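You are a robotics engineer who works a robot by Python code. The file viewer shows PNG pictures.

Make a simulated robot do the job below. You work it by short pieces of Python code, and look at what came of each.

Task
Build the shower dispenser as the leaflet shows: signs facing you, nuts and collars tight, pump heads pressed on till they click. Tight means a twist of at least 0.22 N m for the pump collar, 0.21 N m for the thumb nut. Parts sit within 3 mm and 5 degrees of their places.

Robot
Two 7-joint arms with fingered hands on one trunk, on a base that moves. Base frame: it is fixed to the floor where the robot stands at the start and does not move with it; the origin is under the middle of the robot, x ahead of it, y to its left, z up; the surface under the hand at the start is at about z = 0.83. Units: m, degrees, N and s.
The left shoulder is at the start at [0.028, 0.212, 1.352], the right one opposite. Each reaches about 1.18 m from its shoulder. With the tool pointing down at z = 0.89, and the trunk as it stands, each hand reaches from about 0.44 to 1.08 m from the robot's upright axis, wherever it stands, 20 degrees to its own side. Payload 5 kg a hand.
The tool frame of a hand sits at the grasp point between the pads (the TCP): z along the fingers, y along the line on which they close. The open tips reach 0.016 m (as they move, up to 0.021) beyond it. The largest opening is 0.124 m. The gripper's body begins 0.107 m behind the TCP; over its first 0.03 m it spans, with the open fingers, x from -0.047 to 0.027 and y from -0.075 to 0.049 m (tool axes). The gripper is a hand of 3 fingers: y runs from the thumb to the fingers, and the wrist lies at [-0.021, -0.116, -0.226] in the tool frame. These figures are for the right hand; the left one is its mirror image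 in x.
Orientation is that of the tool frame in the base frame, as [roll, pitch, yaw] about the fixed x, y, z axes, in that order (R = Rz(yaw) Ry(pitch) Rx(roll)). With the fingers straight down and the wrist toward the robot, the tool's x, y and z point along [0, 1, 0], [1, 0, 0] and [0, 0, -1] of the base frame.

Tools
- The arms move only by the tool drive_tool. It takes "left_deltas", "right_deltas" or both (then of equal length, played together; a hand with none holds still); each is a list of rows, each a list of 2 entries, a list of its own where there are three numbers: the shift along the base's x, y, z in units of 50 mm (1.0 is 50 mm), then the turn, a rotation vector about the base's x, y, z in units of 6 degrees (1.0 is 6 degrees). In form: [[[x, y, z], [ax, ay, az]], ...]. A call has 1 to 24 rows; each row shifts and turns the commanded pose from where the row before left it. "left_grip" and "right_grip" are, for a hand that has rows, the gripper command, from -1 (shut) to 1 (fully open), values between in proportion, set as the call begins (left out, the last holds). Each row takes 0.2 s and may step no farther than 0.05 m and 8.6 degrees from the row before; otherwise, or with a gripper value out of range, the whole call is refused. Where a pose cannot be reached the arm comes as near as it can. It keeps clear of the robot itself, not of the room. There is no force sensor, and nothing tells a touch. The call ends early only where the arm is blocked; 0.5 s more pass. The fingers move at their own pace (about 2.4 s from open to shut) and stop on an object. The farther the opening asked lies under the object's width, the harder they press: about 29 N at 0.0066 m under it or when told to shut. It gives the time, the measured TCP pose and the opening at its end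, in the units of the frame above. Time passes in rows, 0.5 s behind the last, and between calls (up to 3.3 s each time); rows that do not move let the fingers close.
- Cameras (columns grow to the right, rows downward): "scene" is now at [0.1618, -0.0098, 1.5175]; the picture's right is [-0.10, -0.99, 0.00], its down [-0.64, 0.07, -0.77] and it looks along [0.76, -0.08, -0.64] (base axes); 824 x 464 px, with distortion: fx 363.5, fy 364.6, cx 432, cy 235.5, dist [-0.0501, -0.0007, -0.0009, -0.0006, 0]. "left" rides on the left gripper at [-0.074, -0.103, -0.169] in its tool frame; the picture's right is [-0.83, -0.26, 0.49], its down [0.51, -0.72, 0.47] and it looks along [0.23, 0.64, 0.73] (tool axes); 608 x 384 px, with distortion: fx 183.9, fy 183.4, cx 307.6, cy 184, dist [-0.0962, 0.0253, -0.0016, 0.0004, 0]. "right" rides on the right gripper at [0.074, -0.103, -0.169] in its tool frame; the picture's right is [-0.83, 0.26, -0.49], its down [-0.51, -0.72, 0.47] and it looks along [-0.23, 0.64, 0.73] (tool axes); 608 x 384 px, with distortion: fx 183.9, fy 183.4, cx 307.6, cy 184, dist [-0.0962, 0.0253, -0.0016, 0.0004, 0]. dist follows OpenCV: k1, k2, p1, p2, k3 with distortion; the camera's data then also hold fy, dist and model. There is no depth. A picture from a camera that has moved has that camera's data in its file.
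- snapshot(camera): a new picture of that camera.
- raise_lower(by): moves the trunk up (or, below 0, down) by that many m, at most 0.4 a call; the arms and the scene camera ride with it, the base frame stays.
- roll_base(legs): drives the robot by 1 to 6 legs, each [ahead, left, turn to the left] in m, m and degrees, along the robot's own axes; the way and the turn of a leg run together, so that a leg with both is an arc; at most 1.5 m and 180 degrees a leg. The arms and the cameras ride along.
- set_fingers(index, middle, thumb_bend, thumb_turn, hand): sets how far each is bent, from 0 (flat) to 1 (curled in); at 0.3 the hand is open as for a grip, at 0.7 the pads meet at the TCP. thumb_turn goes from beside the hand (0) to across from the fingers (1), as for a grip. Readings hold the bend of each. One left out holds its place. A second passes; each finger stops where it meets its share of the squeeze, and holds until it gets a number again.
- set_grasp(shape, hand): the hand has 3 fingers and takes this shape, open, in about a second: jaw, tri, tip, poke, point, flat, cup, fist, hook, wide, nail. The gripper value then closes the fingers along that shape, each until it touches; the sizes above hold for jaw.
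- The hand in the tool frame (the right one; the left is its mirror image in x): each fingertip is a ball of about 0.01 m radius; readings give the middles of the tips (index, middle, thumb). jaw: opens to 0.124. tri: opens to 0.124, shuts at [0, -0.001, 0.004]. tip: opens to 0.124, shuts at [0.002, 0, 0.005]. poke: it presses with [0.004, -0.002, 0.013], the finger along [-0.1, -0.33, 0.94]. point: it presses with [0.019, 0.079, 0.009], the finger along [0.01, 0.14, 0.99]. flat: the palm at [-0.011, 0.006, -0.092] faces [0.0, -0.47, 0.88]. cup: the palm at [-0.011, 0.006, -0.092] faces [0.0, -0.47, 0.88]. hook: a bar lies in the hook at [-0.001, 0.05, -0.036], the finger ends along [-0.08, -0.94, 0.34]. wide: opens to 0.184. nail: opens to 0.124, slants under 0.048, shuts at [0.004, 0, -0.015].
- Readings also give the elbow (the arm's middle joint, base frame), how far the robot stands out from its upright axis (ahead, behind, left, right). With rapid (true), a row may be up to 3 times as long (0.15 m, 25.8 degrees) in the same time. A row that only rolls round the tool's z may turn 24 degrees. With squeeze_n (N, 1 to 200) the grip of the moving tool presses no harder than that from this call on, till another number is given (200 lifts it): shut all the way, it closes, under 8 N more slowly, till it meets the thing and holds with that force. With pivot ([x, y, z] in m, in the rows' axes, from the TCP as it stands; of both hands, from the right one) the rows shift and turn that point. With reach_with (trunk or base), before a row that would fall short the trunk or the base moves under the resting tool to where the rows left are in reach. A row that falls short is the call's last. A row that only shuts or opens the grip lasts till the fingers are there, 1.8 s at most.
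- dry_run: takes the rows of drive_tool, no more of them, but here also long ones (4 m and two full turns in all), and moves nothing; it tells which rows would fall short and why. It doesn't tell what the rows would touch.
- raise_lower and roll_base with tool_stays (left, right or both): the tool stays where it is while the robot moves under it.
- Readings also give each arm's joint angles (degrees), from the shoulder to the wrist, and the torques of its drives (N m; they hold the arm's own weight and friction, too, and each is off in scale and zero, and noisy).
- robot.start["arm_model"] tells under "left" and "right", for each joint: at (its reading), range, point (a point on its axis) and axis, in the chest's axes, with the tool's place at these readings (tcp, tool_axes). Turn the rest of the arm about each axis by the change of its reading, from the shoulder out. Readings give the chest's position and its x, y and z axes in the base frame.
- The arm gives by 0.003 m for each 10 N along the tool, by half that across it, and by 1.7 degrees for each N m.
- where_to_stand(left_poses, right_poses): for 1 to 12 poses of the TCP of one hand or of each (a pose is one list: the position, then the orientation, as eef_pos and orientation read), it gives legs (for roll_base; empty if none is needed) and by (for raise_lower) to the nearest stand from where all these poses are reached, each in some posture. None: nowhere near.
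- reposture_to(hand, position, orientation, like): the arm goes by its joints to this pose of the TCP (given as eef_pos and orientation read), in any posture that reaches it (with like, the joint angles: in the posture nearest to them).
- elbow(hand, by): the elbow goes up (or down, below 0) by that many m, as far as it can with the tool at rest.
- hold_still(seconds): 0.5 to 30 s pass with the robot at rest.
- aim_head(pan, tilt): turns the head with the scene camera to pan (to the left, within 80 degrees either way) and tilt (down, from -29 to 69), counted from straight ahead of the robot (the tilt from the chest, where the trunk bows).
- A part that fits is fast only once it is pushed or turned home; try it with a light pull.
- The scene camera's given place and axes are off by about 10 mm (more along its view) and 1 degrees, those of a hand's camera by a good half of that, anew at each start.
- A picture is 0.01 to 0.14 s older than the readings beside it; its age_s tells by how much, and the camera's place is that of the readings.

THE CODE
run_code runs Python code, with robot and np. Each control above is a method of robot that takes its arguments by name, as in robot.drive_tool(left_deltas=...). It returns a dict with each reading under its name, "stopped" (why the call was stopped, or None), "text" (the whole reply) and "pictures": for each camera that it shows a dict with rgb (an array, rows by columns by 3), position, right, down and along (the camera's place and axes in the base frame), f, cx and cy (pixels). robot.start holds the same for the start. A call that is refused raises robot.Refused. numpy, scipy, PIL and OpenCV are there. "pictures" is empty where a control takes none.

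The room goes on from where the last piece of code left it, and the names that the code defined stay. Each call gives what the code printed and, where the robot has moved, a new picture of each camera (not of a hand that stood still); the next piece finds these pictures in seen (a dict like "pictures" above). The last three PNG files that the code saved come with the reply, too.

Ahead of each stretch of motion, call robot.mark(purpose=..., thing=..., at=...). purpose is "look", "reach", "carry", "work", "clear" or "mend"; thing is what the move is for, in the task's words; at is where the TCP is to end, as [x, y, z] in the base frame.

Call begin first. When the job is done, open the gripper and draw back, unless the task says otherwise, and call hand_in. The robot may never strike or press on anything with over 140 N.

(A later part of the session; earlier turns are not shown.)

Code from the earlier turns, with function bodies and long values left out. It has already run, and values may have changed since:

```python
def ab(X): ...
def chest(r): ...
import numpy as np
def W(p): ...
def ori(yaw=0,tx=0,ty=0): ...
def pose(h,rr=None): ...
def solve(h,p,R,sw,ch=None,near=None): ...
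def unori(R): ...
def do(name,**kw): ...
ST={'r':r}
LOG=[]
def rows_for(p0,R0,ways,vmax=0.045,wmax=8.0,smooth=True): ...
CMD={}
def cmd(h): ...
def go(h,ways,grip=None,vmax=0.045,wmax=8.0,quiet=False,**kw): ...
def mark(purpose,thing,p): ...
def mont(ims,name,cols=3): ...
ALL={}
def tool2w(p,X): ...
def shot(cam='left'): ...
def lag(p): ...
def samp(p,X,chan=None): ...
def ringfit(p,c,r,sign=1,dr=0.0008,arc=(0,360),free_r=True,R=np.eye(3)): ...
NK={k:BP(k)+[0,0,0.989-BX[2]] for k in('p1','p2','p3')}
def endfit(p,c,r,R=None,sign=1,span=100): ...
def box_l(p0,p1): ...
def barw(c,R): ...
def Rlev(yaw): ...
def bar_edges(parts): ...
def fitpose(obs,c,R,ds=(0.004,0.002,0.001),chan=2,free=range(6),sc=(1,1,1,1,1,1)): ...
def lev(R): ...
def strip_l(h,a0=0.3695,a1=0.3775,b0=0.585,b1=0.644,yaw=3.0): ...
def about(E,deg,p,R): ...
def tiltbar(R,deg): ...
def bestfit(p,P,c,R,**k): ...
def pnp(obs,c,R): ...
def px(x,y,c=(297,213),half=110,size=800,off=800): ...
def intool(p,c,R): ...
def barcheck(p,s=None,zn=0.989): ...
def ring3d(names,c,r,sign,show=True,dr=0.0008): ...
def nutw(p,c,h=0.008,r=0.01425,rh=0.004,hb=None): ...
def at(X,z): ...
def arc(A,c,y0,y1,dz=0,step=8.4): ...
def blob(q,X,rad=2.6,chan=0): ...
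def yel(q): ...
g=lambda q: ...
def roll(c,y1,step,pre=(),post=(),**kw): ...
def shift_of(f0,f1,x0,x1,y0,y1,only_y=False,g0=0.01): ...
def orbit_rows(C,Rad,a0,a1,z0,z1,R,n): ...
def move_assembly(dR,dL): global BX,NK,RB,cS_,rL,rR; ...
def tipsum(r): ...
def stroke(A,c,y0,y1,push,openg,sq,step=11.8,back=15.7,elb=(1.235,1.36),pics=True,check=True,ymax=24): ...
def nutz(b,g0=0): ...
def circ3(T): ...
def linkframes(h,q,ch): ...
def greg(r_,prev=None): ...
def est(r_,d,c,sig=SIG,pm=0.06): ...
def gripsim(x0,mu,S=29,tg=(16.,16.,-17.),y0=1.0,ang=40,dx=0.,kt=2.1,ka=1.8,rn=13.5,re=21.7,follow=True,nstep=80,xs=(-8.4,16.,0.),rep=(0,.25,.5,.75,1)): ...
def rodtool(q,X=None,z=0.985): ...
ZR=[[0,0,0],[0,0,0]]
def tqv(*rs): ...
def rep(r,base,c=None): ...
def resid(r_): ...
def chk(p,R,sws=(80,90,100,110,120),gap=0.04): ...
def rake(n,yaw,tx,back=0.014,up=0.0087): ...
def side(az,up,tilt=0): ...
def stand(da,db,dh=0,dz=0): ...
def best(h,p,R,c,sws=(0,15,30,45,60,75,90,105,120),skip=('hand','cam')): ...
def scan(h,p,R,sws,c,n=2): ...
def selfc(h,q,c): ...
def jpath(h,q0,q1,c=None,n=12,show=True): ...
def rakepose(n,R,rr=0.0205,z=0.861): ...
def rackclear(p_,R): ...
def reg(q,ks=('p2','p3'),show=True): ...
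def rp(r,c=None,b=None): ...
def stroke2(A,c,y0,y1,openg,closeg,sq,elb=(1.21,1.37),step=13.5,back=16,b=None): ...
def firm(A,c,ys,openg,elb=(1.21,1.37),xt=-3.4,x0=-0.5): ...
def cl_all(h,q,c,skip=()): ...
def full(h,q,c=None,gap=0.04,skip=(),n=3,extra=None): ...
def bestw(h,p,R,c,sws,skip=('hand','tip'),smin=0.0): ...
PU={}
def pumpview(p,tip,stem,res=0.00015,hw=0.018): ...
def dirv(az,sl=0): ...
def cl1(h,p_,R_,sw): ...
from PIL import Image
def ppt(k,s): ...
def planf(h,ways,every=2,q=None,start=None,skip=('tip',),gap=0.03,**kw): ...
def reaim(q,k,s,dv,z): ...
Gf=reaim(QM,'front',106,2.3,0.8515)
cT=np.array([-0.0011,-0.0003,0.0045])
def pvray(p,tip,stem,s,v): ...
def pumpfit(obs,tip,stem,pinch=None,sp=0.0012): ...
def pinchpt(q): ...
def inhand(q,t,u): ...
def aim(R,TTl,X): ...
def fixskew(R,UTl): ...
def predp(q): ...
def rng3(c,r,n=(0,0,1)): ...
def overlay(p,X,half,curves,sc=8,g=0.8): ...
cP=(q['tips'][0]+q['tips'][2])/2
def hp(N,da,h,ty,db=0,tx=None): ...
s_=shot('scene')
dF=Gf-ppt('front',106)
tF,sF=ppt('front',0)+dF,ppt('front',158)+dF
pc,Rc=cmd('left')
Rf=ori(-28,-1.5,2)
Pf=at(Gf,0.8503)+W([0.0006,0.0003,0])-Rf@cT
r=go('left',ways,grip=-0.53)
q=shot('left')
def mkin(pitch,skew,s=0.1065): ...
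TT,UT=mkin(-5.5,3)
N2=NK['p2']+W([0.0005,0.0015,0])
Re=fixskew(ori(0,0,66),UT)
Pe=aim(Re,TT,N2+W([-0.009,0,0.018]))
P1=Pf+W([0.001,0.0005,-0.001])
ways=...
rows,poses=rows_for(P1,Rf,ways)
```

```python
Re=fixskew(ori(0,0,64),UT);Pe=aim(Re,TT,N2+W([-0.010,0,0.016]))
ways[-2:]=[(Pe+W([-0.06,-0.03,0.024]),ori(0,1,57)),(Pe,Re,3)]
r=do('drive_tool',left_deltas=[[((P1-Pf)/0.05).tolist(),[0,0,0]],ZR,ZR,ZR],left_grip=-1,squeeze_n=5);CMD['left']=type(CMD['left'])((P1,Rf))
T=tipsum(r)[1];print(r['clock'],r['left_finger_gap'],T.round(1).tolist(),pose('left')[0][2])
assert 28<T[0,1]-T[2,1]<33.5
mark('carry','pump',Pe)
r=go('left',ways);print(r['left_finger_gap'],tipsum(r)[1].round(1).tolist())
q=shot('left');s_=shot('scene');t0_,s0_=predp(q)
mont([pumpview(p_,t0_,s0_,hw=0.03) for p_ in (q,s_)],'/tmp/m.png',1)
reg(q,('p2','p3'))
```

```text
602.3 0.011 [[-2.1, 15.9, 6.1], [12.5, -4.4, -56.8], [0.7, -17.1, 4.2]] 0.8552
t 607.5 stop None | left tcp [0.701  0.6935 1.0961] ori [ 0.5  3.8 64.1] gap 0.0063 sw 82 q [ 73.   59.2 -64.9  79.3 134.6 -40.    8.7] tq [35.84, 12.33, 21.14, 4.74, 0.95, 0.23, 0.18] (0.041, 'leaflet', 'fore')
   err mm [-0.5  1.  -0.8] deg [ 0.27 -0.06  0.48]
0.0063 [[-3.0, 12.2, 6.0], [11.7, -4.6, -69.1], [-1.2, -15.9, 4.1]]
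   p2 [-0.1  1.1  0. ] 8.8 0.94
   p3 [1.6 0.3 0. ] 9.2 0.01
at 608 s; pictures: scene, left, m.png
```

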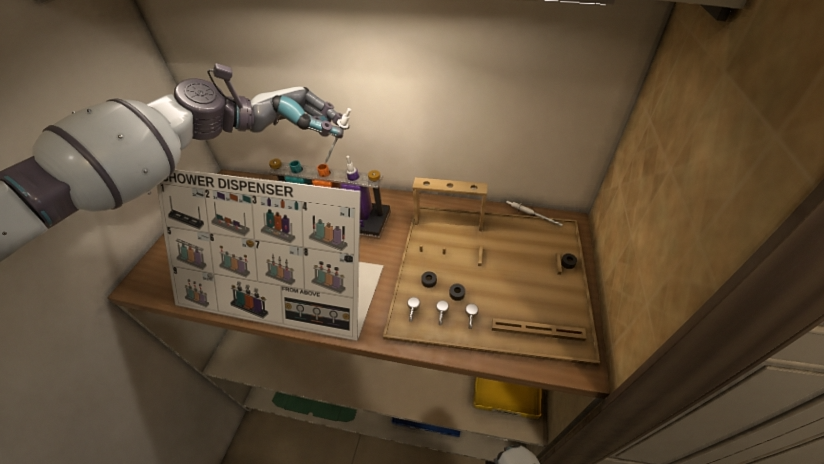

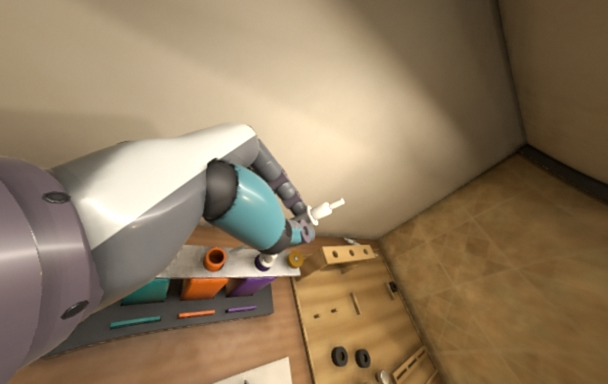

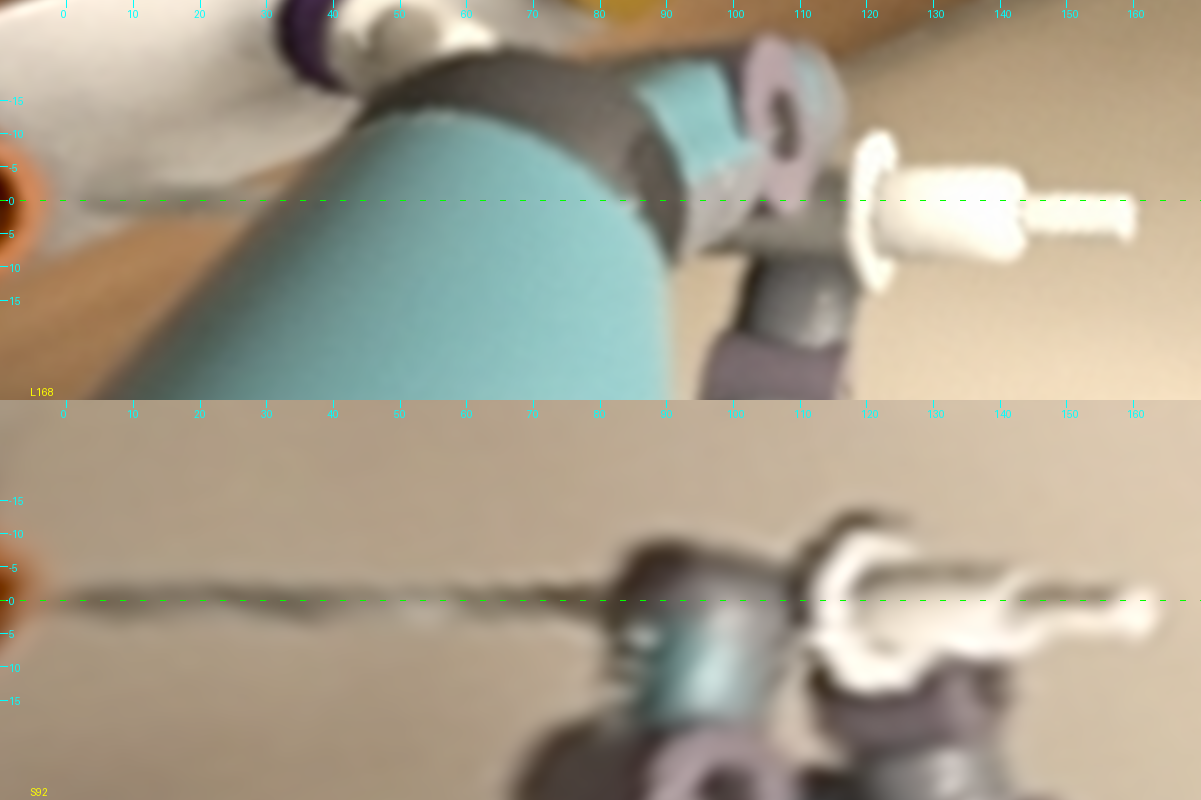

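```python
t,u,cs=pumpfit([(q,158,159,2.4,.5),(q,119.6,121.3,1.6,.5),(q,0,2,-0.3,1),(s_,158,160.5,2,1.2),(s_,119.6,120,1.5,1.2),(s_,0,0.5,0,1.2)],t0_,s0_,pinchpt(q),sp=0.003);print(cs);TT,UT=inhand(q,t,u)
N2=NK['p2']+W([0.0003,0.0008,0]);u=Re@UT;X=N2+W([-0.002,0,0])
wa=[(aim(Re,TT,X+u*0.004),Re,2),(aim(Re,TT,X-u*0.010),Re,2)];print(ab(wa[-1][0]+Re@cP-N2)*1000)
wb=[hp(N2,-38,84,58)+(2,),hp(N2,-19,84,53)+(2,),hp(N2,-10.5,65,52)+(2,),hp(N2,-4,46,49.5)+(2,)]
planf('left',wa+wb,every=3)
mark('work','pump',wb[-1][0])
r=go('left',wa+wb);print(r['left_finger_gap'],tipsum(r)[1].round(1).tolist())
q=shot('left');s_=shot('scene');Pn=pinchpt(q);u=W([-0.21,0,0.978]);t0_=Pn+W([-0.003,0,0])-u*0.1073;s0_=t0_+u*0.158
mont([pumpview(p_,t0_,s0_,hw=0.03) for p_ in (q,s_)],'/tmp/m.png',1)
```

```text
3.4
tip in tool [103.1   3.1  -4.1] pinch s 105.7 axis-pinch [-0.1  0.6 -0.7] pitch -4.6 skew 2.4
[-50.5339   0.3047  81.6846]
0 [0.705 0.692 1.09 ] [-0.  4. 64.] sw 82 j5 29 [(0.038, 'leaflet', 'fore'), (0.041, 'leaflet', 'neck')]
3 [0.715 0.692 1.071] [ 0.  4. 64.] sw 82 j5 27 [(0.024, 'leaflet', 'neck'), (0.027, 'leaflet', 'fore')]
6 [0.737 0.692 1.074] [ 0.  3. 56.] sw 84 j5 35 [(0.051, 'leaflet', 'fore'), (0.055, 'leaflet', 'neck')]
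9 [0.755 0.692 1.056] [ 0.  3. 52.] sw 84 j5 37 [(0.047, 'leaflet', 'fore'), (0.05, 'leaflet', 'neck')]
11 [0.762 0.692 1.037] [-0.  3. 50.] sw 85 j5 39 [(0.039, 'leaflet', 'fore'), (0.04, 'leaflet', 'neck')]
rows 12 worst (0.024, 'leaflet', 'neck')
t 611.2 stop None | left tcp [0.7601 0.6907 1.0359] ori [ 0.6  3.4 49.5] gap 0.0062 sw 85 q [ 75.4  60.1 -69.3  75.5 124.4 -42.5   5.8] tq [34.96, 13.02, 20.9, 3.59, 0.94, 0.45, 0.23] (0.037, 'leaflet', 'fore')
   err mm [-1.6 -1.2 -0.9] deg [ 0.05 -0.02  0.57]
0.0062 [[-2.6, 13.2, 5.2], [11.7, -4.6, -69.1], [-0.4, -15.6, 4.4]]
at 611 s; pictures: scene, left, m.png
```

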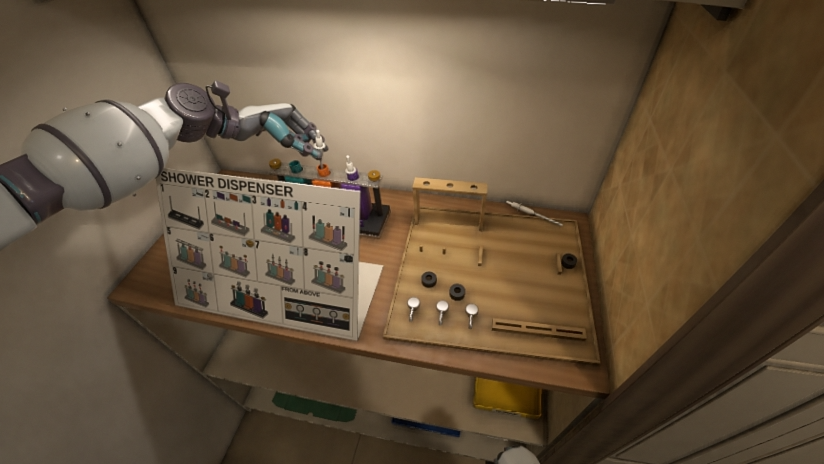

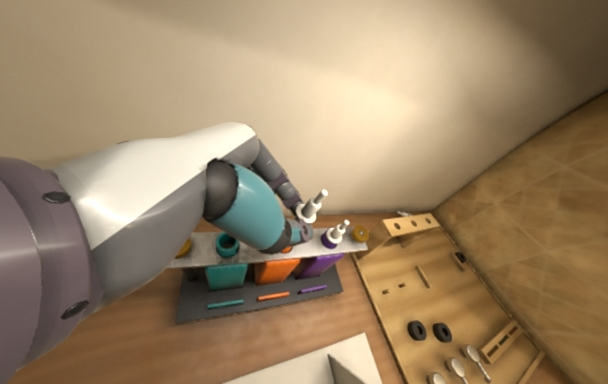

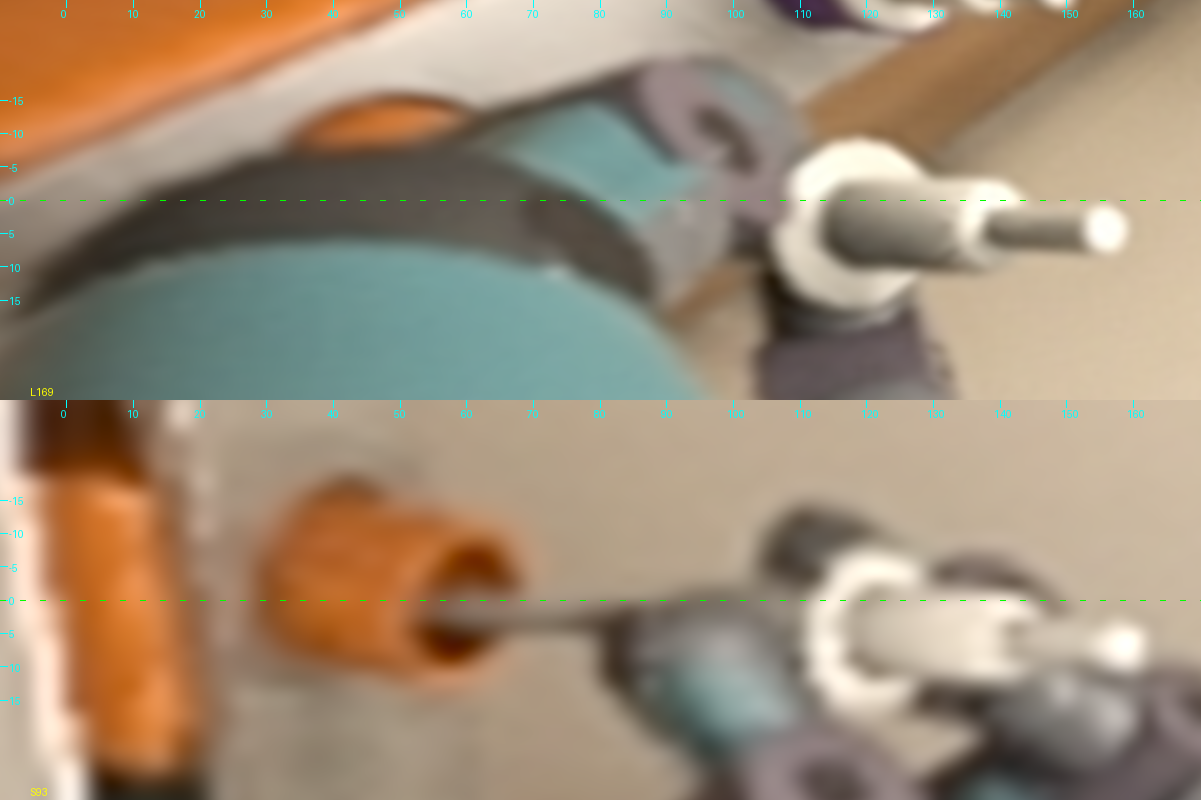

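```python
wb=[hp(N2,-2,32,46.5,db=0.7)+(2,),hp(N2,0,17.5,44,db=1)+(2,)]
r=go('left',wb);print(r['left_finger_gap'],tipsum(r)[1].round(1).tolist())
assert abs(pose('left')[0]-cmd('left')[0]).max()<0.0035
mark('clear','pump',wb[-1][0])
r=do('drive_tool',left_deltas=[ZR],left_grip=-0.5);print(r['clock'],r['left_finger_gap'])
q=shot('left');s_=shot('scene');t0_=N2+[0,0,-0.1185];s0_=t0_+[0,0,0.158]
mont([overlay(s_,N2,40,[],8),overlay(q,N2,40,[],8)],'/tmp/m.png',2)
```

```text
t 612.4 stop None | left tcp [0.7643 0.6917 1.0084] ori [ 0.5  3.3 44.1] gap 0.0062 sw 87 q [ 77.4  59.7 -73.4  75.4 120.  -40.8   6.4] tq [35.54, 11.03, 20.89, 2.54, 0.69, 0.61, 0.31] (0.03, 'leaflet', 'fore')
   err mm [-1.2 -1.2 -0.3] deg [-0.09 -0.09  0.51]
0.0062 [[-2.6, 13.2, 5.2], [11.7, -4.6, -69.1], [-0.4, -15.6, 4.4]]
614.1 0.0293
at 614 s; pictures: scene, left, m.png
```

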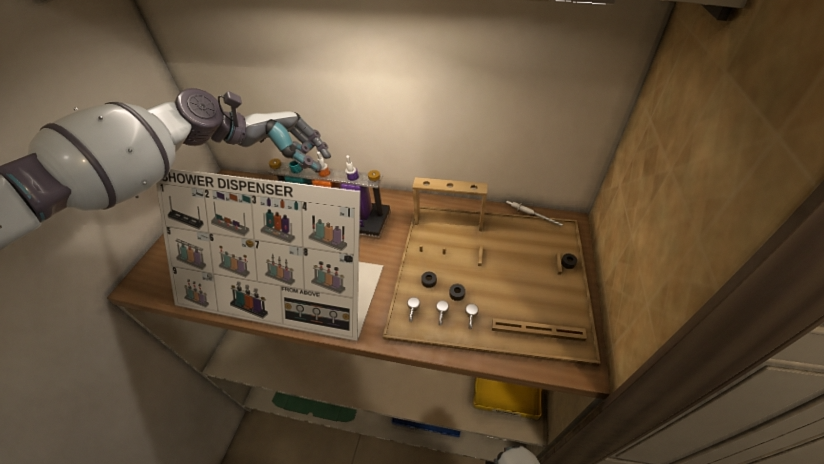

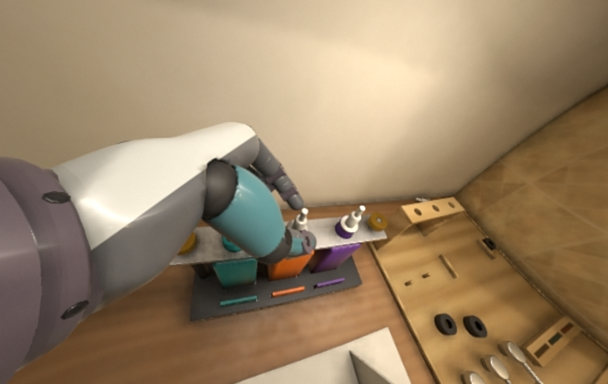

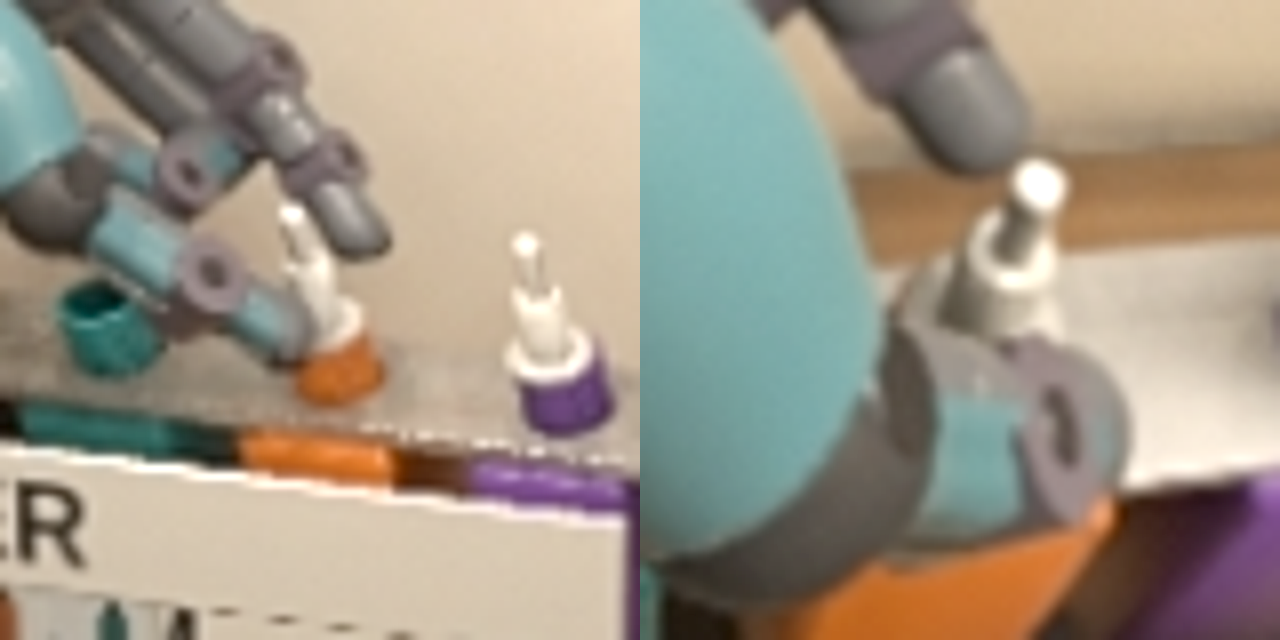

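```python
ch=chest(ST['r'])
for sw in (70,95):
    print('p3 x-up sw',sw,'  heights 105,85,55,20')
    for ty in (-20,-30,-40,-50,-60):
        print('  ty',ty,'|'.join(' y%d:'%yw+' '.join('%3d'%cl1('left',NK['p3']+[0,0,h/1000],ori(yw,0,ty),sw) for h in (105,85,55,20)) for yw in (-135,-120,-100,-80,-60,-30,0,30)))
for z in (0.856,):
  for a,b in ((0.25,0.52),(0.25,0.60),(0.30,0.56),(0.30,0.64),(0.24,0.70),(0.33,0.50)):
    print((a,b),' '.join('y%d:%s'%(yw,'/'.join('%d'%cl1('left',W([a,b,z]),ori(yw),sw) for sw in (80,95,110))) for yw in (-110,-90,-70,-50,60,80,100,120,140)))
```

```text
p3 x-up sw 70   heights 105,85,55,20
  ty -20  y-135:-99 -99  18  36| y-120:-17   1  26  55| y-100:-17   3  33  51| y-80:-15   5  35  48| y-60: -7  11  40  39| y-30: -4  14  42  41| y0:-12   5  35  55| y30:-17   3  33  43
  ty -30  y-135: -7  10  33  50| y-120: -4  16  46  42| y-100: -3  17  46  38| y-80:  3  20  49  18| y-60: 17  36  47  12| y-30: 13  30  48  16| y0: -2  18  47  43| y30: -4  16  43  29
  ty -40  y-135: 16  32  55  32| y-120: 16  36  56  28| y-100: 16  36  29  22| y-80: 36  50  20   1| y-60: 48  52  24   3| y-30: 38  50  20   0| y0: 18  37  53  26| y30: 16  36  37  12
  ty -50  y-135: 42  61  38  12| y-120: 42  62  39  13| y-100: 40  21  11  17| y-80: 42  22   2   1| y-60: 46  30  13   0| y-30: 40  21   1   0| y0: 44  54  31   6| y30:-99 -99  23   2
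  ty -60  y-135: 55  38  16   0| y-120: 60  48  25   4| y-100:  6   4  10   1| y-80: 16   6   0   0| y-60: 27  17   2   0| y-30: 10   0   1   2| y0: 45  30   7   0| y30:-99 -99 -99 -99
p3 x-up sw 95   heights 105,85,55,20
  ty -20  y-135:-38 -24  -2  23| y-120:-27 -11   2  30| y-100:-17   3  22  46| y-80:-16   4  34  48| y-60: -6  11  39  39| y-30: -5  10  40  41| y0: -9   4  34  68| y30:-17   3  31  49
  ty -30  y-135:-19  -9  12  40| y-120: -4   4  25  51| y-100: -4  16  46  38| y-80: -1  19  48  18| y-60: 17  36  47  12| y-30: 12  28  48  16| y0:  0  17  47  60| y30: -4   7  25  43
  ty -40  y-135:  3   9  34  57| y-120: 16  36  56  56| y-100: 16  36  29  22| y-80: 33  49  20   1| y-60: 44  52  24   3| y-30: 39  50  21   0| y0: 18  38  63  56| y30: -5   8  32  37
  ty -50  y-135: 27  38  61  35| y-120: 42  62  63  39| y-100: 40  21  11  17| y-80: 42  22   2   1| y-60: 46  30  13   0| y-30: 40  21   1   0| y0: 45  63  56  39| y30:  7  22  33  32
  ty -60  y-135: 56  65  39   9| y-120: 60  55  51  21| y-100:  7   4  10   0| y-80: 16   6   0   1| y-60: 27  17   2   0| y-30: 10   0   1   0| y0: 58  56  43  14| y30:-99  29  29  22
(0.25, 0.52) y-110:3/16/40 y-90:7/6/36 y-70:10/17/41 y-50:29/36/56 y60:-99/-7/-7 y80:-99/-14/-13 y100:-99/-23/-23 y120:-99/-20/-21 y140:-99/-2/-3
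(0.25, 0.6) y-110:15/33/57 y-90:5/11/38 y-70:1/12/32 y-50:11/17/41 y60:-7/-7/-7 y80:-99/-16/-15 y100:-99/-27/-27 y120:-99/-23/-23 y140:-99/-5/-5
(0.3, 0.56) y-110:1/5/23 y-90:2/2/13 y-70:1/4/10 y-50:2/8/22 y60:-99/43/43 y80:-99/35/36 y100:-99/25/25 y120:-99/28/28 y140:-99/47/46
(0.3, 0.64) y-110:5/20/26 y-90:1/8/11 y-70:2/6/15 y-50:4/1/15 y60:43/43/43 y80:31/33/33 y100:-99/21/21 y120:-99/26/26 y140:-99/-99/24
(0.24, 0.7) y-110:5/6/7 y-90:17/40/43 y-70:13/37/49 y-50:15/34/47 y60:-17/-17/-17 y80:-32/-31/-99 y100:-99/-99/-99 y120:-99/-99/-99 y140:-99/-99/-99
(0.33, 0.5) y-110:2/1/4 y-90:0/2/1 y-70:5/7/16 y-50:30/32/39 y60:-99/73/73 y80:-99/67/67 y100:-99/58/58 y120:-99/61/61 y140:-99/79/78
at 614 s; pictures: none, as the robot has not moved
```

```python
tB=PU['back']['tip'].copy();uB=PU['back']['stem']-tB;uB/=np.linalg.norm(uB);sB=tB+uB*0.158;print(ab(uB))
mont([pumpview(ALL[n],tB,sB) for n in ('L158','L159','L161','L168','L169','S94')],'/tmp/m.png',1)
```

```text
[ 0.9012  0.4329 -0.0205]
at 614 s; pictures: m.png
```

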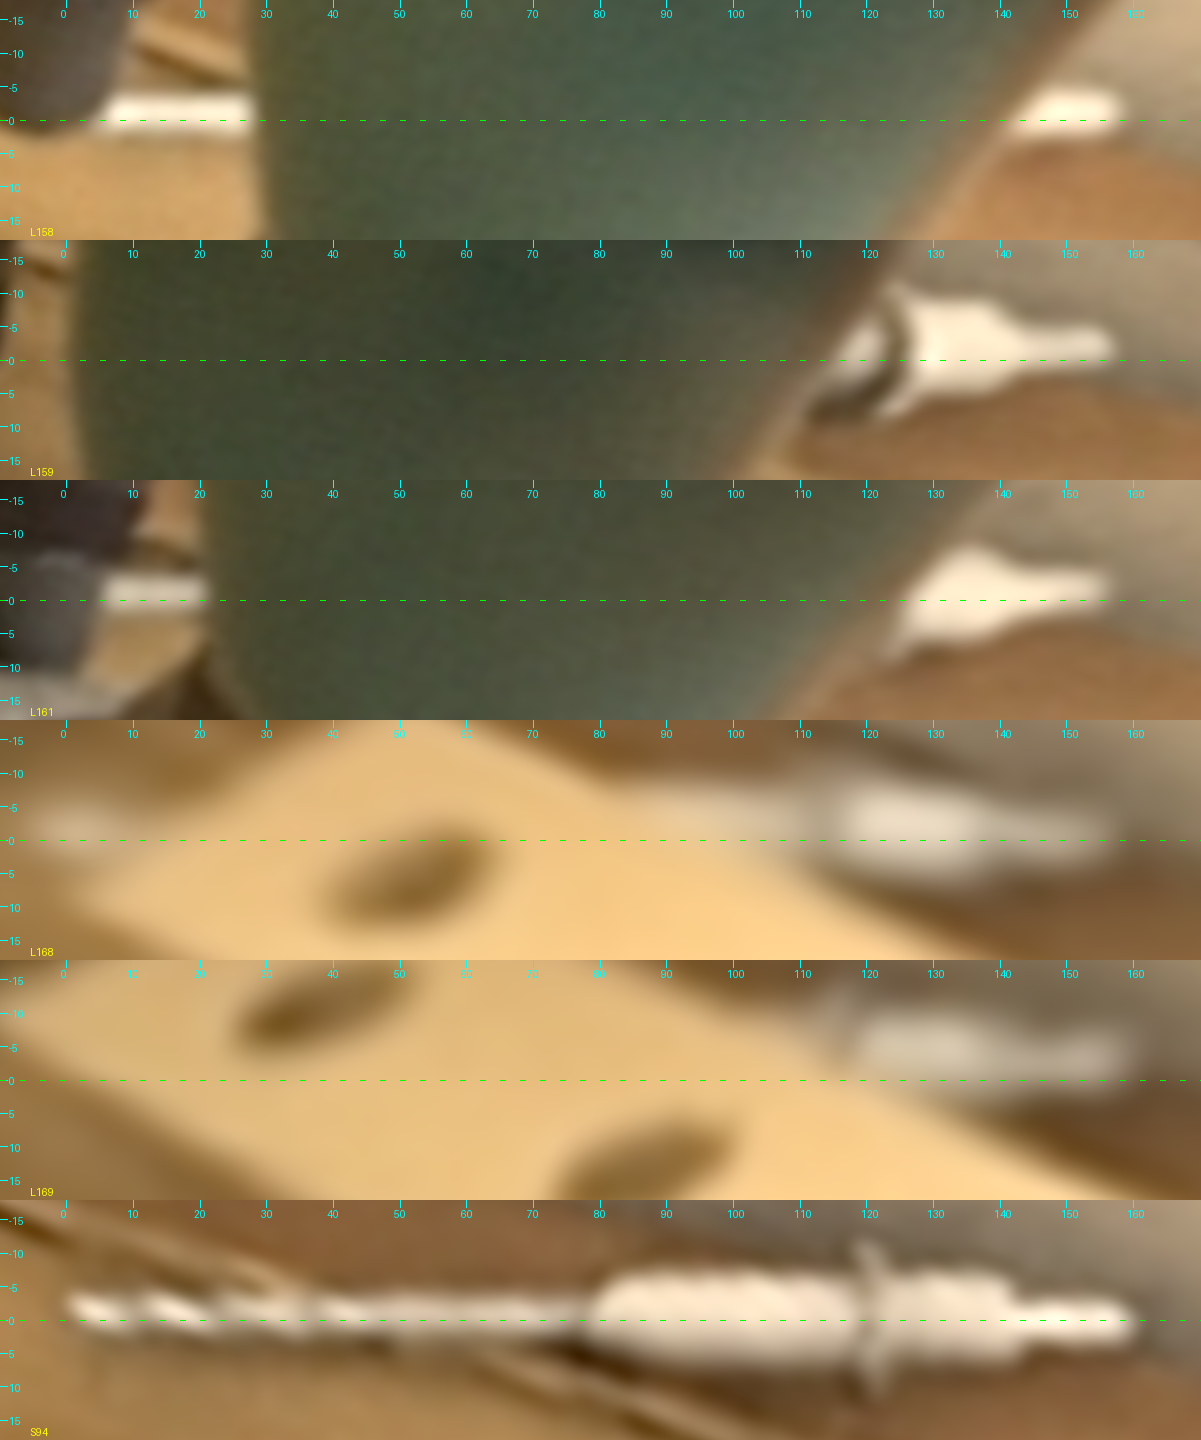

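```python
for n,r_ in LOG:
    if r_.get('left_shape')=='nail': p_,R_=pose('left',r_);print(r_['clock'],ab(p_).round(4),np.round(unori(R_)),r_['left_finger_gap'],'ball z',(p_+np.array(r_['left_fingertips'])[[0,2]]@R_.T)[:,2].round(4))
for a,b in ((0.25,0.54),(0.25,0.60),(0.27,0.66),(0.29,0.70)):
  for yw in (-25,0,15):
    print((a,b),'yaw',yw,' '.join('ty%d:%s'%(ty,'/'.join('%d'%cl1('left',W([a,b,0.855]),ori(yw,0,ty),sw) for sw in (85,100,115))) for ty in (0,10,20,30,40)))
```

```text
185.7 [0.8629 0.6728 1.035 ] [ 8. -0. -0.] 0.1193 ball z [1.0316 1.032 ]
189.2 [0.3381 0.668  0.9307] [ 4. -0. -0.] 0.052 ball z [0.943  0.9431]
190.7 [0.3481 0.6701 0.8491] [  4.  -0. -15.] 0.052 ball z [0.8605 0.8606]
191.5 [0.35   0.67   0.8394] [  4.   0. -15.] 0.052 ball z [0.85  0.851]
192.0 [0.3494 0.6694 0.8386] [  4.  -0. -15.] 0.0517 ball z [0.8497 0.8499]
192.7 [0.3497 0.6694 0.8352] [  4.  -0. -15.] 0.0391 ball z [0.8482 0.8502]
193.5 [0.3495 0.6691 0.8356] [  4.  -0. -15.] 0.0342 ball z [0.8476 0.8496]
194.5 [0.3482 0.6692 0.8468] [  4.  -0. -15.] 0.0307 ball z [0.8615 0.8625]
196.1 [0.329  0.6683 0.8407] [ 4. -0.  0.] 0.0491 ball z [0.8548 0.856 ]
196.8 [0.3279 0.6717 0.8337] [ 4. -0.  0.] 0.0487 ball z [0.8479 0.8489]
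198.6 [0.3275 0.6717 0.832 ] [ 4. -0.  0.] 0.036 ball z [0.8472 0.8479]
199.5 [0.3287 0.6719 0.8413] [ 4. -0.  0.] 0.0336 ball z [0.8558 0.8571]
200.5 [0.327  0.6723 0.8561] [ 4. -0.  0.] 0.0324 ball z [0.8707 0.8705]
202.2 [0.331  0.6203 0.8514] [-13.   0.   0.] 0.0324 ball z [0.8659 0.866 ]
203.7 [0.3369 0.5993 0.8504] [-19.  -0.  -0.] 0.0324 ball z [0.8649 0.8648]
205.3 [0.3369 0.5993 0.8503] [-19.   0.  -0.] 0.0587 ball z [0.8564 0.8574]
206.3 [0.3478 0.6023 0.8844] [-20.  -0.  -2.] 0.0587 ball z [0.8906 0.8913]
(0.25, 0.54) yaw -25 ty0:51/64/88 ty10:28/38/62 ty20:10/16/33 ty30:0/2/5 ty40:3/3/2
(0.25, 0.54) yaw 0 ty0:48/48/48 ty10:60/72/80 ty20:42/50/68 ty30:30/35/48 ty40:18/19/28
(0.25, 0.54) yaw 15 ty0:23/23/23 ty10:54/54/54 ty20:63/73/86 ty30:50/57/73 ty40:43/46/-99
(0.25, 0.6) yaw -25 ty0:32/49/76 ty10:14/22/49 ty20:3/5/18 ty30:3/0/4 ty40:1/0/3
(0.25, 0.6) yaw 0 ty0:48/48/48 ty10:41/54/80 ty20:21/29/51 ty30:10/13/27 ty40:2/1/2
(0.25, 0.6) yaw 15 ty0:23/23/23 ty10:54/54/54 ty20:42/54/74 ty30:26/35/51 ty40:19/20/31
(0.27, 0.66) yaw -25 ty0:10/32/59 ty10:1/5/36 ty20:0/3/12 ty30:3/1/4 ty40:3/1/2
(0.27, 0.66) yaw 0 ty0:40/64/68 ty10:16/33/51 ty20:8/5/30 ty30:3/0/3 ty40:3/2/1
(0.27, 0.66) yaw 15 ty0:43/43/43 ty10:41/41/41 ty20:15/26/26 ty30:3/4/14 ty40:0/1/8
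(0.29, 0.7) yaw -25 ty0:4/23/37 ty10:1/7/25 ty20:4/2/13 ty30:0/0/3 ty40:-14/-14/-14
(0.29, 0.7) yaw 0 ty0:31/50/52 ty10:5/21/32 ty20:1/5/8 ty30:-10/-10/-10 ty40:-18/-18/-18
(0.29, 0.7) yaw 15 ty0:37/39/39 ty10:21/21/21 ty20:1/5/5 ty30:-7/-7/-7 ty40:-10/-10/-10
at 614 s; pictures: none, as the robot has not moved
```

```python
for a,b in ((0.29,0.50),(0.305,0.50),(0.305,0.52),(0.32,0.50)):
  for yw in (0,8,16):
    print((a,b),'yaw',yw,' '.join('ty%d:%s'%(ty,'/'.join('%d'%cl1('left',W([a,b,0.855]),ori(yw,0,ty),sw) for sw in (85,100))) for ty in (15,20,25,30)),' lay',[cl1('left',W([a-0.094*np.cos(np.radians(yw)),b+0.094*np.sin(np.radians(yw)),0.838]),ori(yw,0,ty),95) for ty in (-5,0,5,10)])
Gb=tB+uB*0.011+W([0,0.0008,0.001]);print(ab(Gb))
for yw,tx,ty in ((-25.6,0,-8),(-25.6,0,0),(-25.6,-8,0),(-25.6,-8,-8),(-35,-5,0)):
    R_=ori(yw,tx,ty);p_=at(Gb,0.850)-R_@np.array([-0.004,0,-0.015]);q_,m_=solve('left',p_,R_,98,ch);print(yw,tx,ty,ab(p_).round(3),full('left',q_,ch,gap=0.02,n=4,skip=('tip',)))
```

```text
(0.29, 0.5) yaw 0 ty15:61/66 ty20:56/60 ty25:53/55 ty30:50/51  lay [-20, -6, 10, 26]
(0.29, 0.5) yaw 8 ty15:66/72 ty20:65/69 ty25:61/64 ty30:59/61  lay [-34, -19, -3, 13]
(0.29, 0.5) yaw 16 ty15:74/82 ty20:69/76 ty25:69/72 ty30:66/69  lay [-43, -29, -14, 2]
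(0.305, 0.5) yaw 0 ty15:58/63 ty20:56/59 ty25:54/55 ty30:51/51  lay [-5, 9, 25, 41]
(0.305, 0.5) yaw 8 ty15:66/70 ty20:62/66 ty25:61/63 ty30:60/60  lay [-19, -4, 12, 28]
(0.305, 0.5) yaw 16 ty15:69/76 ty20:69/73 ty25:67/71 ty30:67/68  lay [-28, -14, 1, 17]
(0.305, 0.52) yaw 0 ty15:48/53 ty20:45/48 ty25:42/44 ty30:38/39  lay [-5, 9, 25, 41]
(0.305, 0.52) yaw 8 ty15:57/61 ty20:52/56 ty25:50/53 ty30:49/49  lay [-19, -4, 12, 28]
(0.305, 0.52) yaw 16 ty15:60/67 ty20:60/64 ty25:57/61 ty30:56/58  lay [-28, -14, 1, 17]
(0.32, 0.5) yaw 0 ty15:59/62 ty20:57/58 ty25:55/55 ty30:52/51  lay [10, 24, 40, 56]
(0.32, 0.5) yaw 8 ty15:64/68 ty20:63/66 ty25:62/63 ty30:61/61  lay [-4, 11, 27, 43]
(0.32, 0.5) yaw 16 ty15:69/74 ty20:68/72 ty25:68/70 ty30:68/68  lay [-13, 1, 16, 32]
[0.1908 0.7473 0.8457]
-25.6 0 -8 [0.196 0.75  0.836] [(0.002, 'back', 'hand'), (0.028, 'rightwall', 'cam'), (0.028, 'rightwall', 'hand'), (0.078, 'rightwall', 'cuff')]
-25.6 0 0 [0.194 0.749 0.835] [(-0.002, 'back', 'hand'), (0.036, 'rightwall', 'hand'), (0.047, 'rightwall', 'cam'), (0.079, 'leaflet', 'fore')]
-25.6 -8 0 [0.194 0.751 0.835] [(0.006, 'back', 'hand'), (0.04, 'rightwall', 'hand'), (0.056, 'rightwall', 'cam'), (0.057, 'leaflet', 'fore')]
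-25.6 -8 -8 [0.195 0.752 0.836] [(0.011, 'back', 'hand'), (0.032, 'rightwall', 'hand'), (0.036, 'rightwall', 'cam'), (0.072, 'desk', 'hand')]
-35 -5 0 [0.193 0.751 0.835] [(0.001, 'back', 'hand'), (0.034, 'rightwall', 'hand'), (0.056, 'leaflet', 'fore'), (0.076, 'rightwall', 'cam')]
at 614 s; pictures: none, as the robot has not moved
```

```python
pc,Rc=cmd('left');cN=np.array([-0.004,0,-0.015]);Rb=ori(-25.6,-8,-8);Pb=at(Gb,0.8497)-Rb@cN
w1=[(pc+W([0.003,-0.004,0.058]),Rc,2)]
w2=[(W([0.60,0.655,1.065]),ori(-3,1,32)),(W([0.33,0.67,1.0]),ori(-15,-3,5)),(Pb+W([0.008,-0.018,0.06]),ori(-24,-7,-6)),(Pb+W([0,-0.003,0.028]),Rb,2)]
qq=planf('left',w1+w2,every=2)
mark('clear','pump',w1[0][0]);r=go('left',w1,quiet=True)
mark('reach','pump',Pb)
r=do('set_grasp',shape='nail',hand='left')
r=go('left',w2,grip=-0.74);T=tipsum(r)[1];print(r['left_bend'],T.round(1).tolist())
q=shot('left');Image.fromarray(q['rgb']).resize((1216,768),Image.LANCZOS).save('/tmp/l.png')
Image.fromarray(pumpview(q,tB,sB,hw=0.03)).save('/tmp/m.png')
```

```text
0 [0.767 0.691 1.038] [ 0.  3. 44.] sw 87 j5 45 [(0.055, 'leaflet', 'fore'), (0.058, 'leaflet', 'neck')]
2 [0.726 0.68  1.066] [-1.  3. 41.] sw 87 j5 53 [(0.071, 'upshelf', 'drum'), (0.074, 'back', 'hand')]
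4 [0.642 0.663 1.065] [-2.  2. 35.] sw 89 j4 49 [(0.07, 'upshelf', 'drum'), (0.084, 'upshelf', 'cam')]
6 [0.561 0.657 1.056] [-5.  0. 28.] sw 90 j4 44 [(0.065, 'upshelf', 'drum'), (0.076, 'upshelf', 'neck')]
8 [0.484 0.661 1.037] [-8. -1. 21.] sw 89 j4 43 [(0.065, 'upshelf', 'drum'), (0.075, 'upshelf', 'neck')]
10 [0.407 0.666 1.019] [-11.  -2.  13.] sw 89 j4 44 [(0.071, 'upshelf', 'drum'), (0.073, 'upshelf', 'fore')]
12 [0.33 0.67 1.  ] [-15.  -3.   5.] sw 90 j4 48 [(0.071, 'upshelf', 'fore'), (0.073, 'leaflet', 'fore')]
14 [0.267 0.702 0.948] [-19.  -5.  -0.] sw 91 j2 40 [(0.054, 'back', 'hand'), (0.061, 'leaflet', 'fore')]
16 [0.203 0.734 0.896] [-24.  -7.  -6.] sw 91 j2 30 [(0.027, 'back', 'hand'), (0.043, 'rightwall', 'hand')]
18 [0.195 0.749 0.864] [-26.  -8.  -8.] sw 92 j2 27 [(0.014, 'back', 'hand'), (0.032, 'rightwall', 'hand')]
rows 19 worst (0.014, 'back', 'hand')
t 620.0 stop None | left tcp [0.1943 0.747  0.8625] ori [-25.2  -8.2  -8.2] gap 0.0156 sw 90 q [ 86.4   4.3 -99.9  66.9  33.4 -47.4  58.6] tq [45.04, -5.61, 18.66, 3.63, -0.98, 0.17, 0.39] (0.026, 'back', 'hand')
   err mm [-1.2 -1.7 -1. ] deg [-0.27  0.07  0.45]
[0.73, 0.93, 0.5, 1.0] [[-5.1, 18.1, -14.1], [12.9, -3.2, -57.0], [-2.7, -18.6, -15.6]]
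at 620 s; pictures: scene, left, l.png, m.png
```

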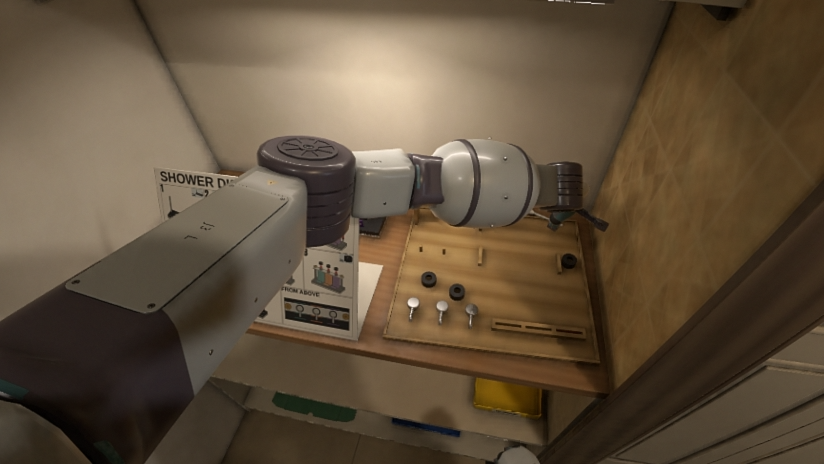

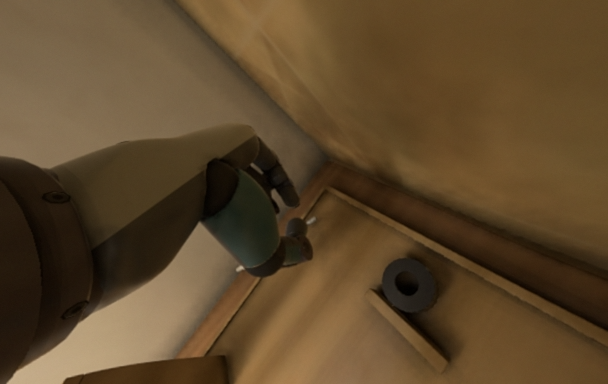

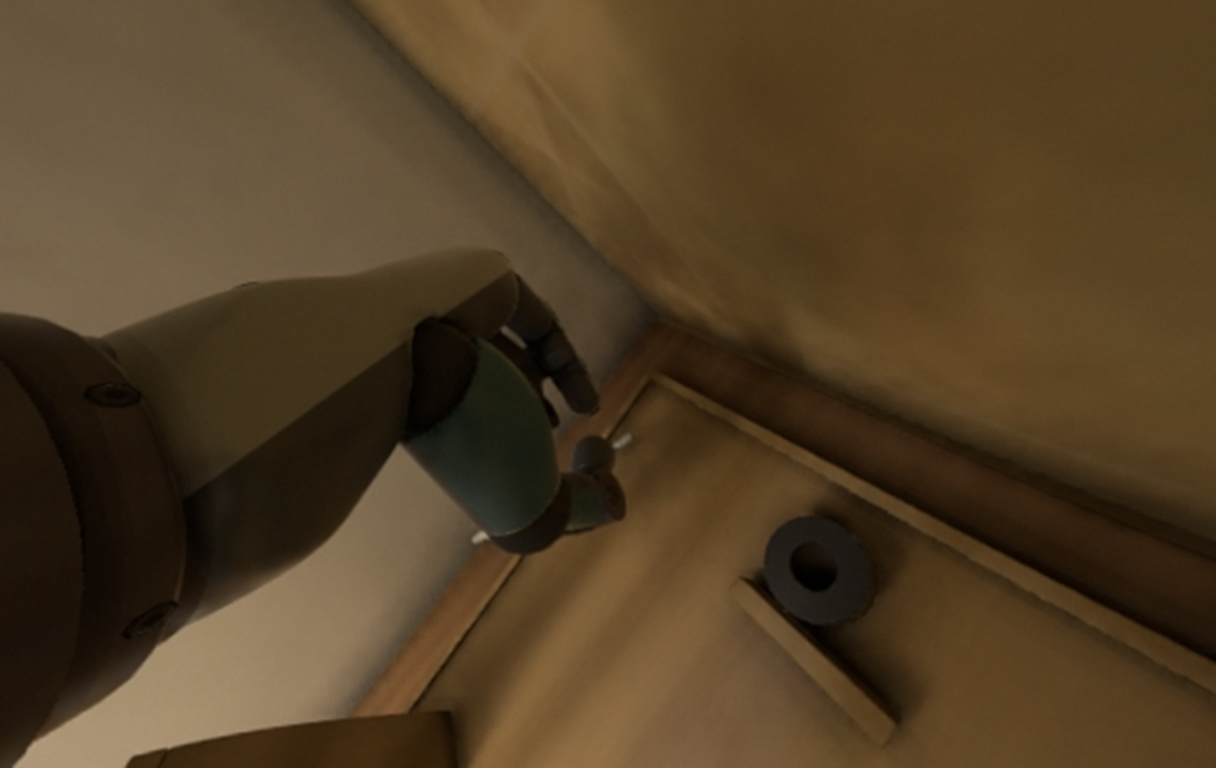

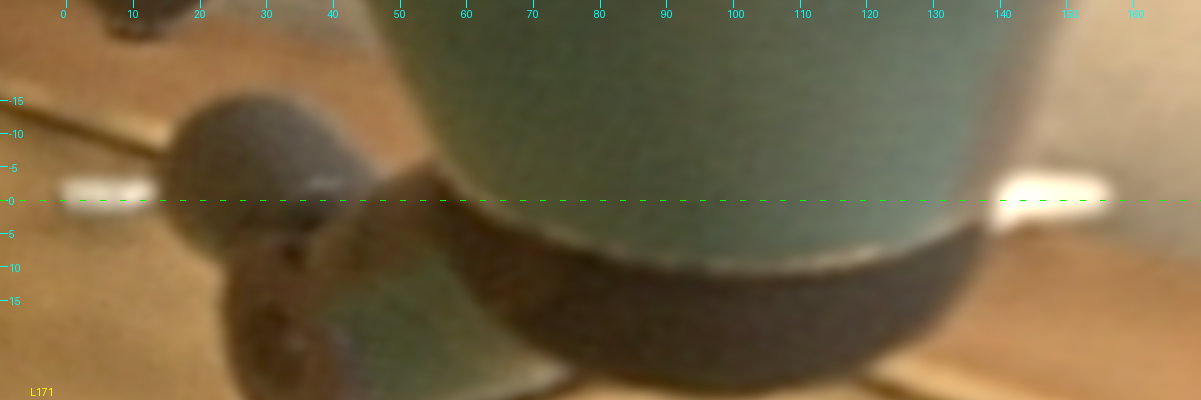

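```python
Pb=at(Gb,0.8497)-Rb@cN+W([0.0005,0.0005,0])
r=go('left',[(Pb+[0,0,0.007],Rb,2),(Pb,Rb,2)])
q=shot('left');print('balls',ab(tool2w(q,r['left_fingertips'][0])).round(4),ab(tool2w(q,r['left_fingertips'][2])).round(4),est(r,resid(r),cN),tipsum(r)[1].round(1).tolist())
mont([pumpview(q,tB,sB,hw=0.03),overlay(q,Gb,40,[],8)],'/tmp/m.png',1)
```

```text
t 621.2 stop None | left tcp [0.1948 0.7502 0.8358] ori [-25.2  -8.3  -8.1] gap 0.0157 sw 91 q [  84.9    3.1 -100.9   63.3   32.5  -44.8   58.9] tq [44.15, -7.86, 17.24, 3.48, -0.61, 0.19, 0.34] (0.021, 'back', 'hand')
   err mm [-1.2 -2.   0.3] deg [-0.32 -0.06  0.43]
balls [0.1809 0.7636 0.8522] [0.1984 0.7314 0.8487] F tool [-0.4 -2.6 -0.9] Mz cw 0.04 +-0.08 chi 3.0 [[-5.1, 18.1, -14.1], [12.9, -3.2, -57.0], [-2.7, -18.6, -15.6]]
at 621 s; pictures: scene, left, m.png
```

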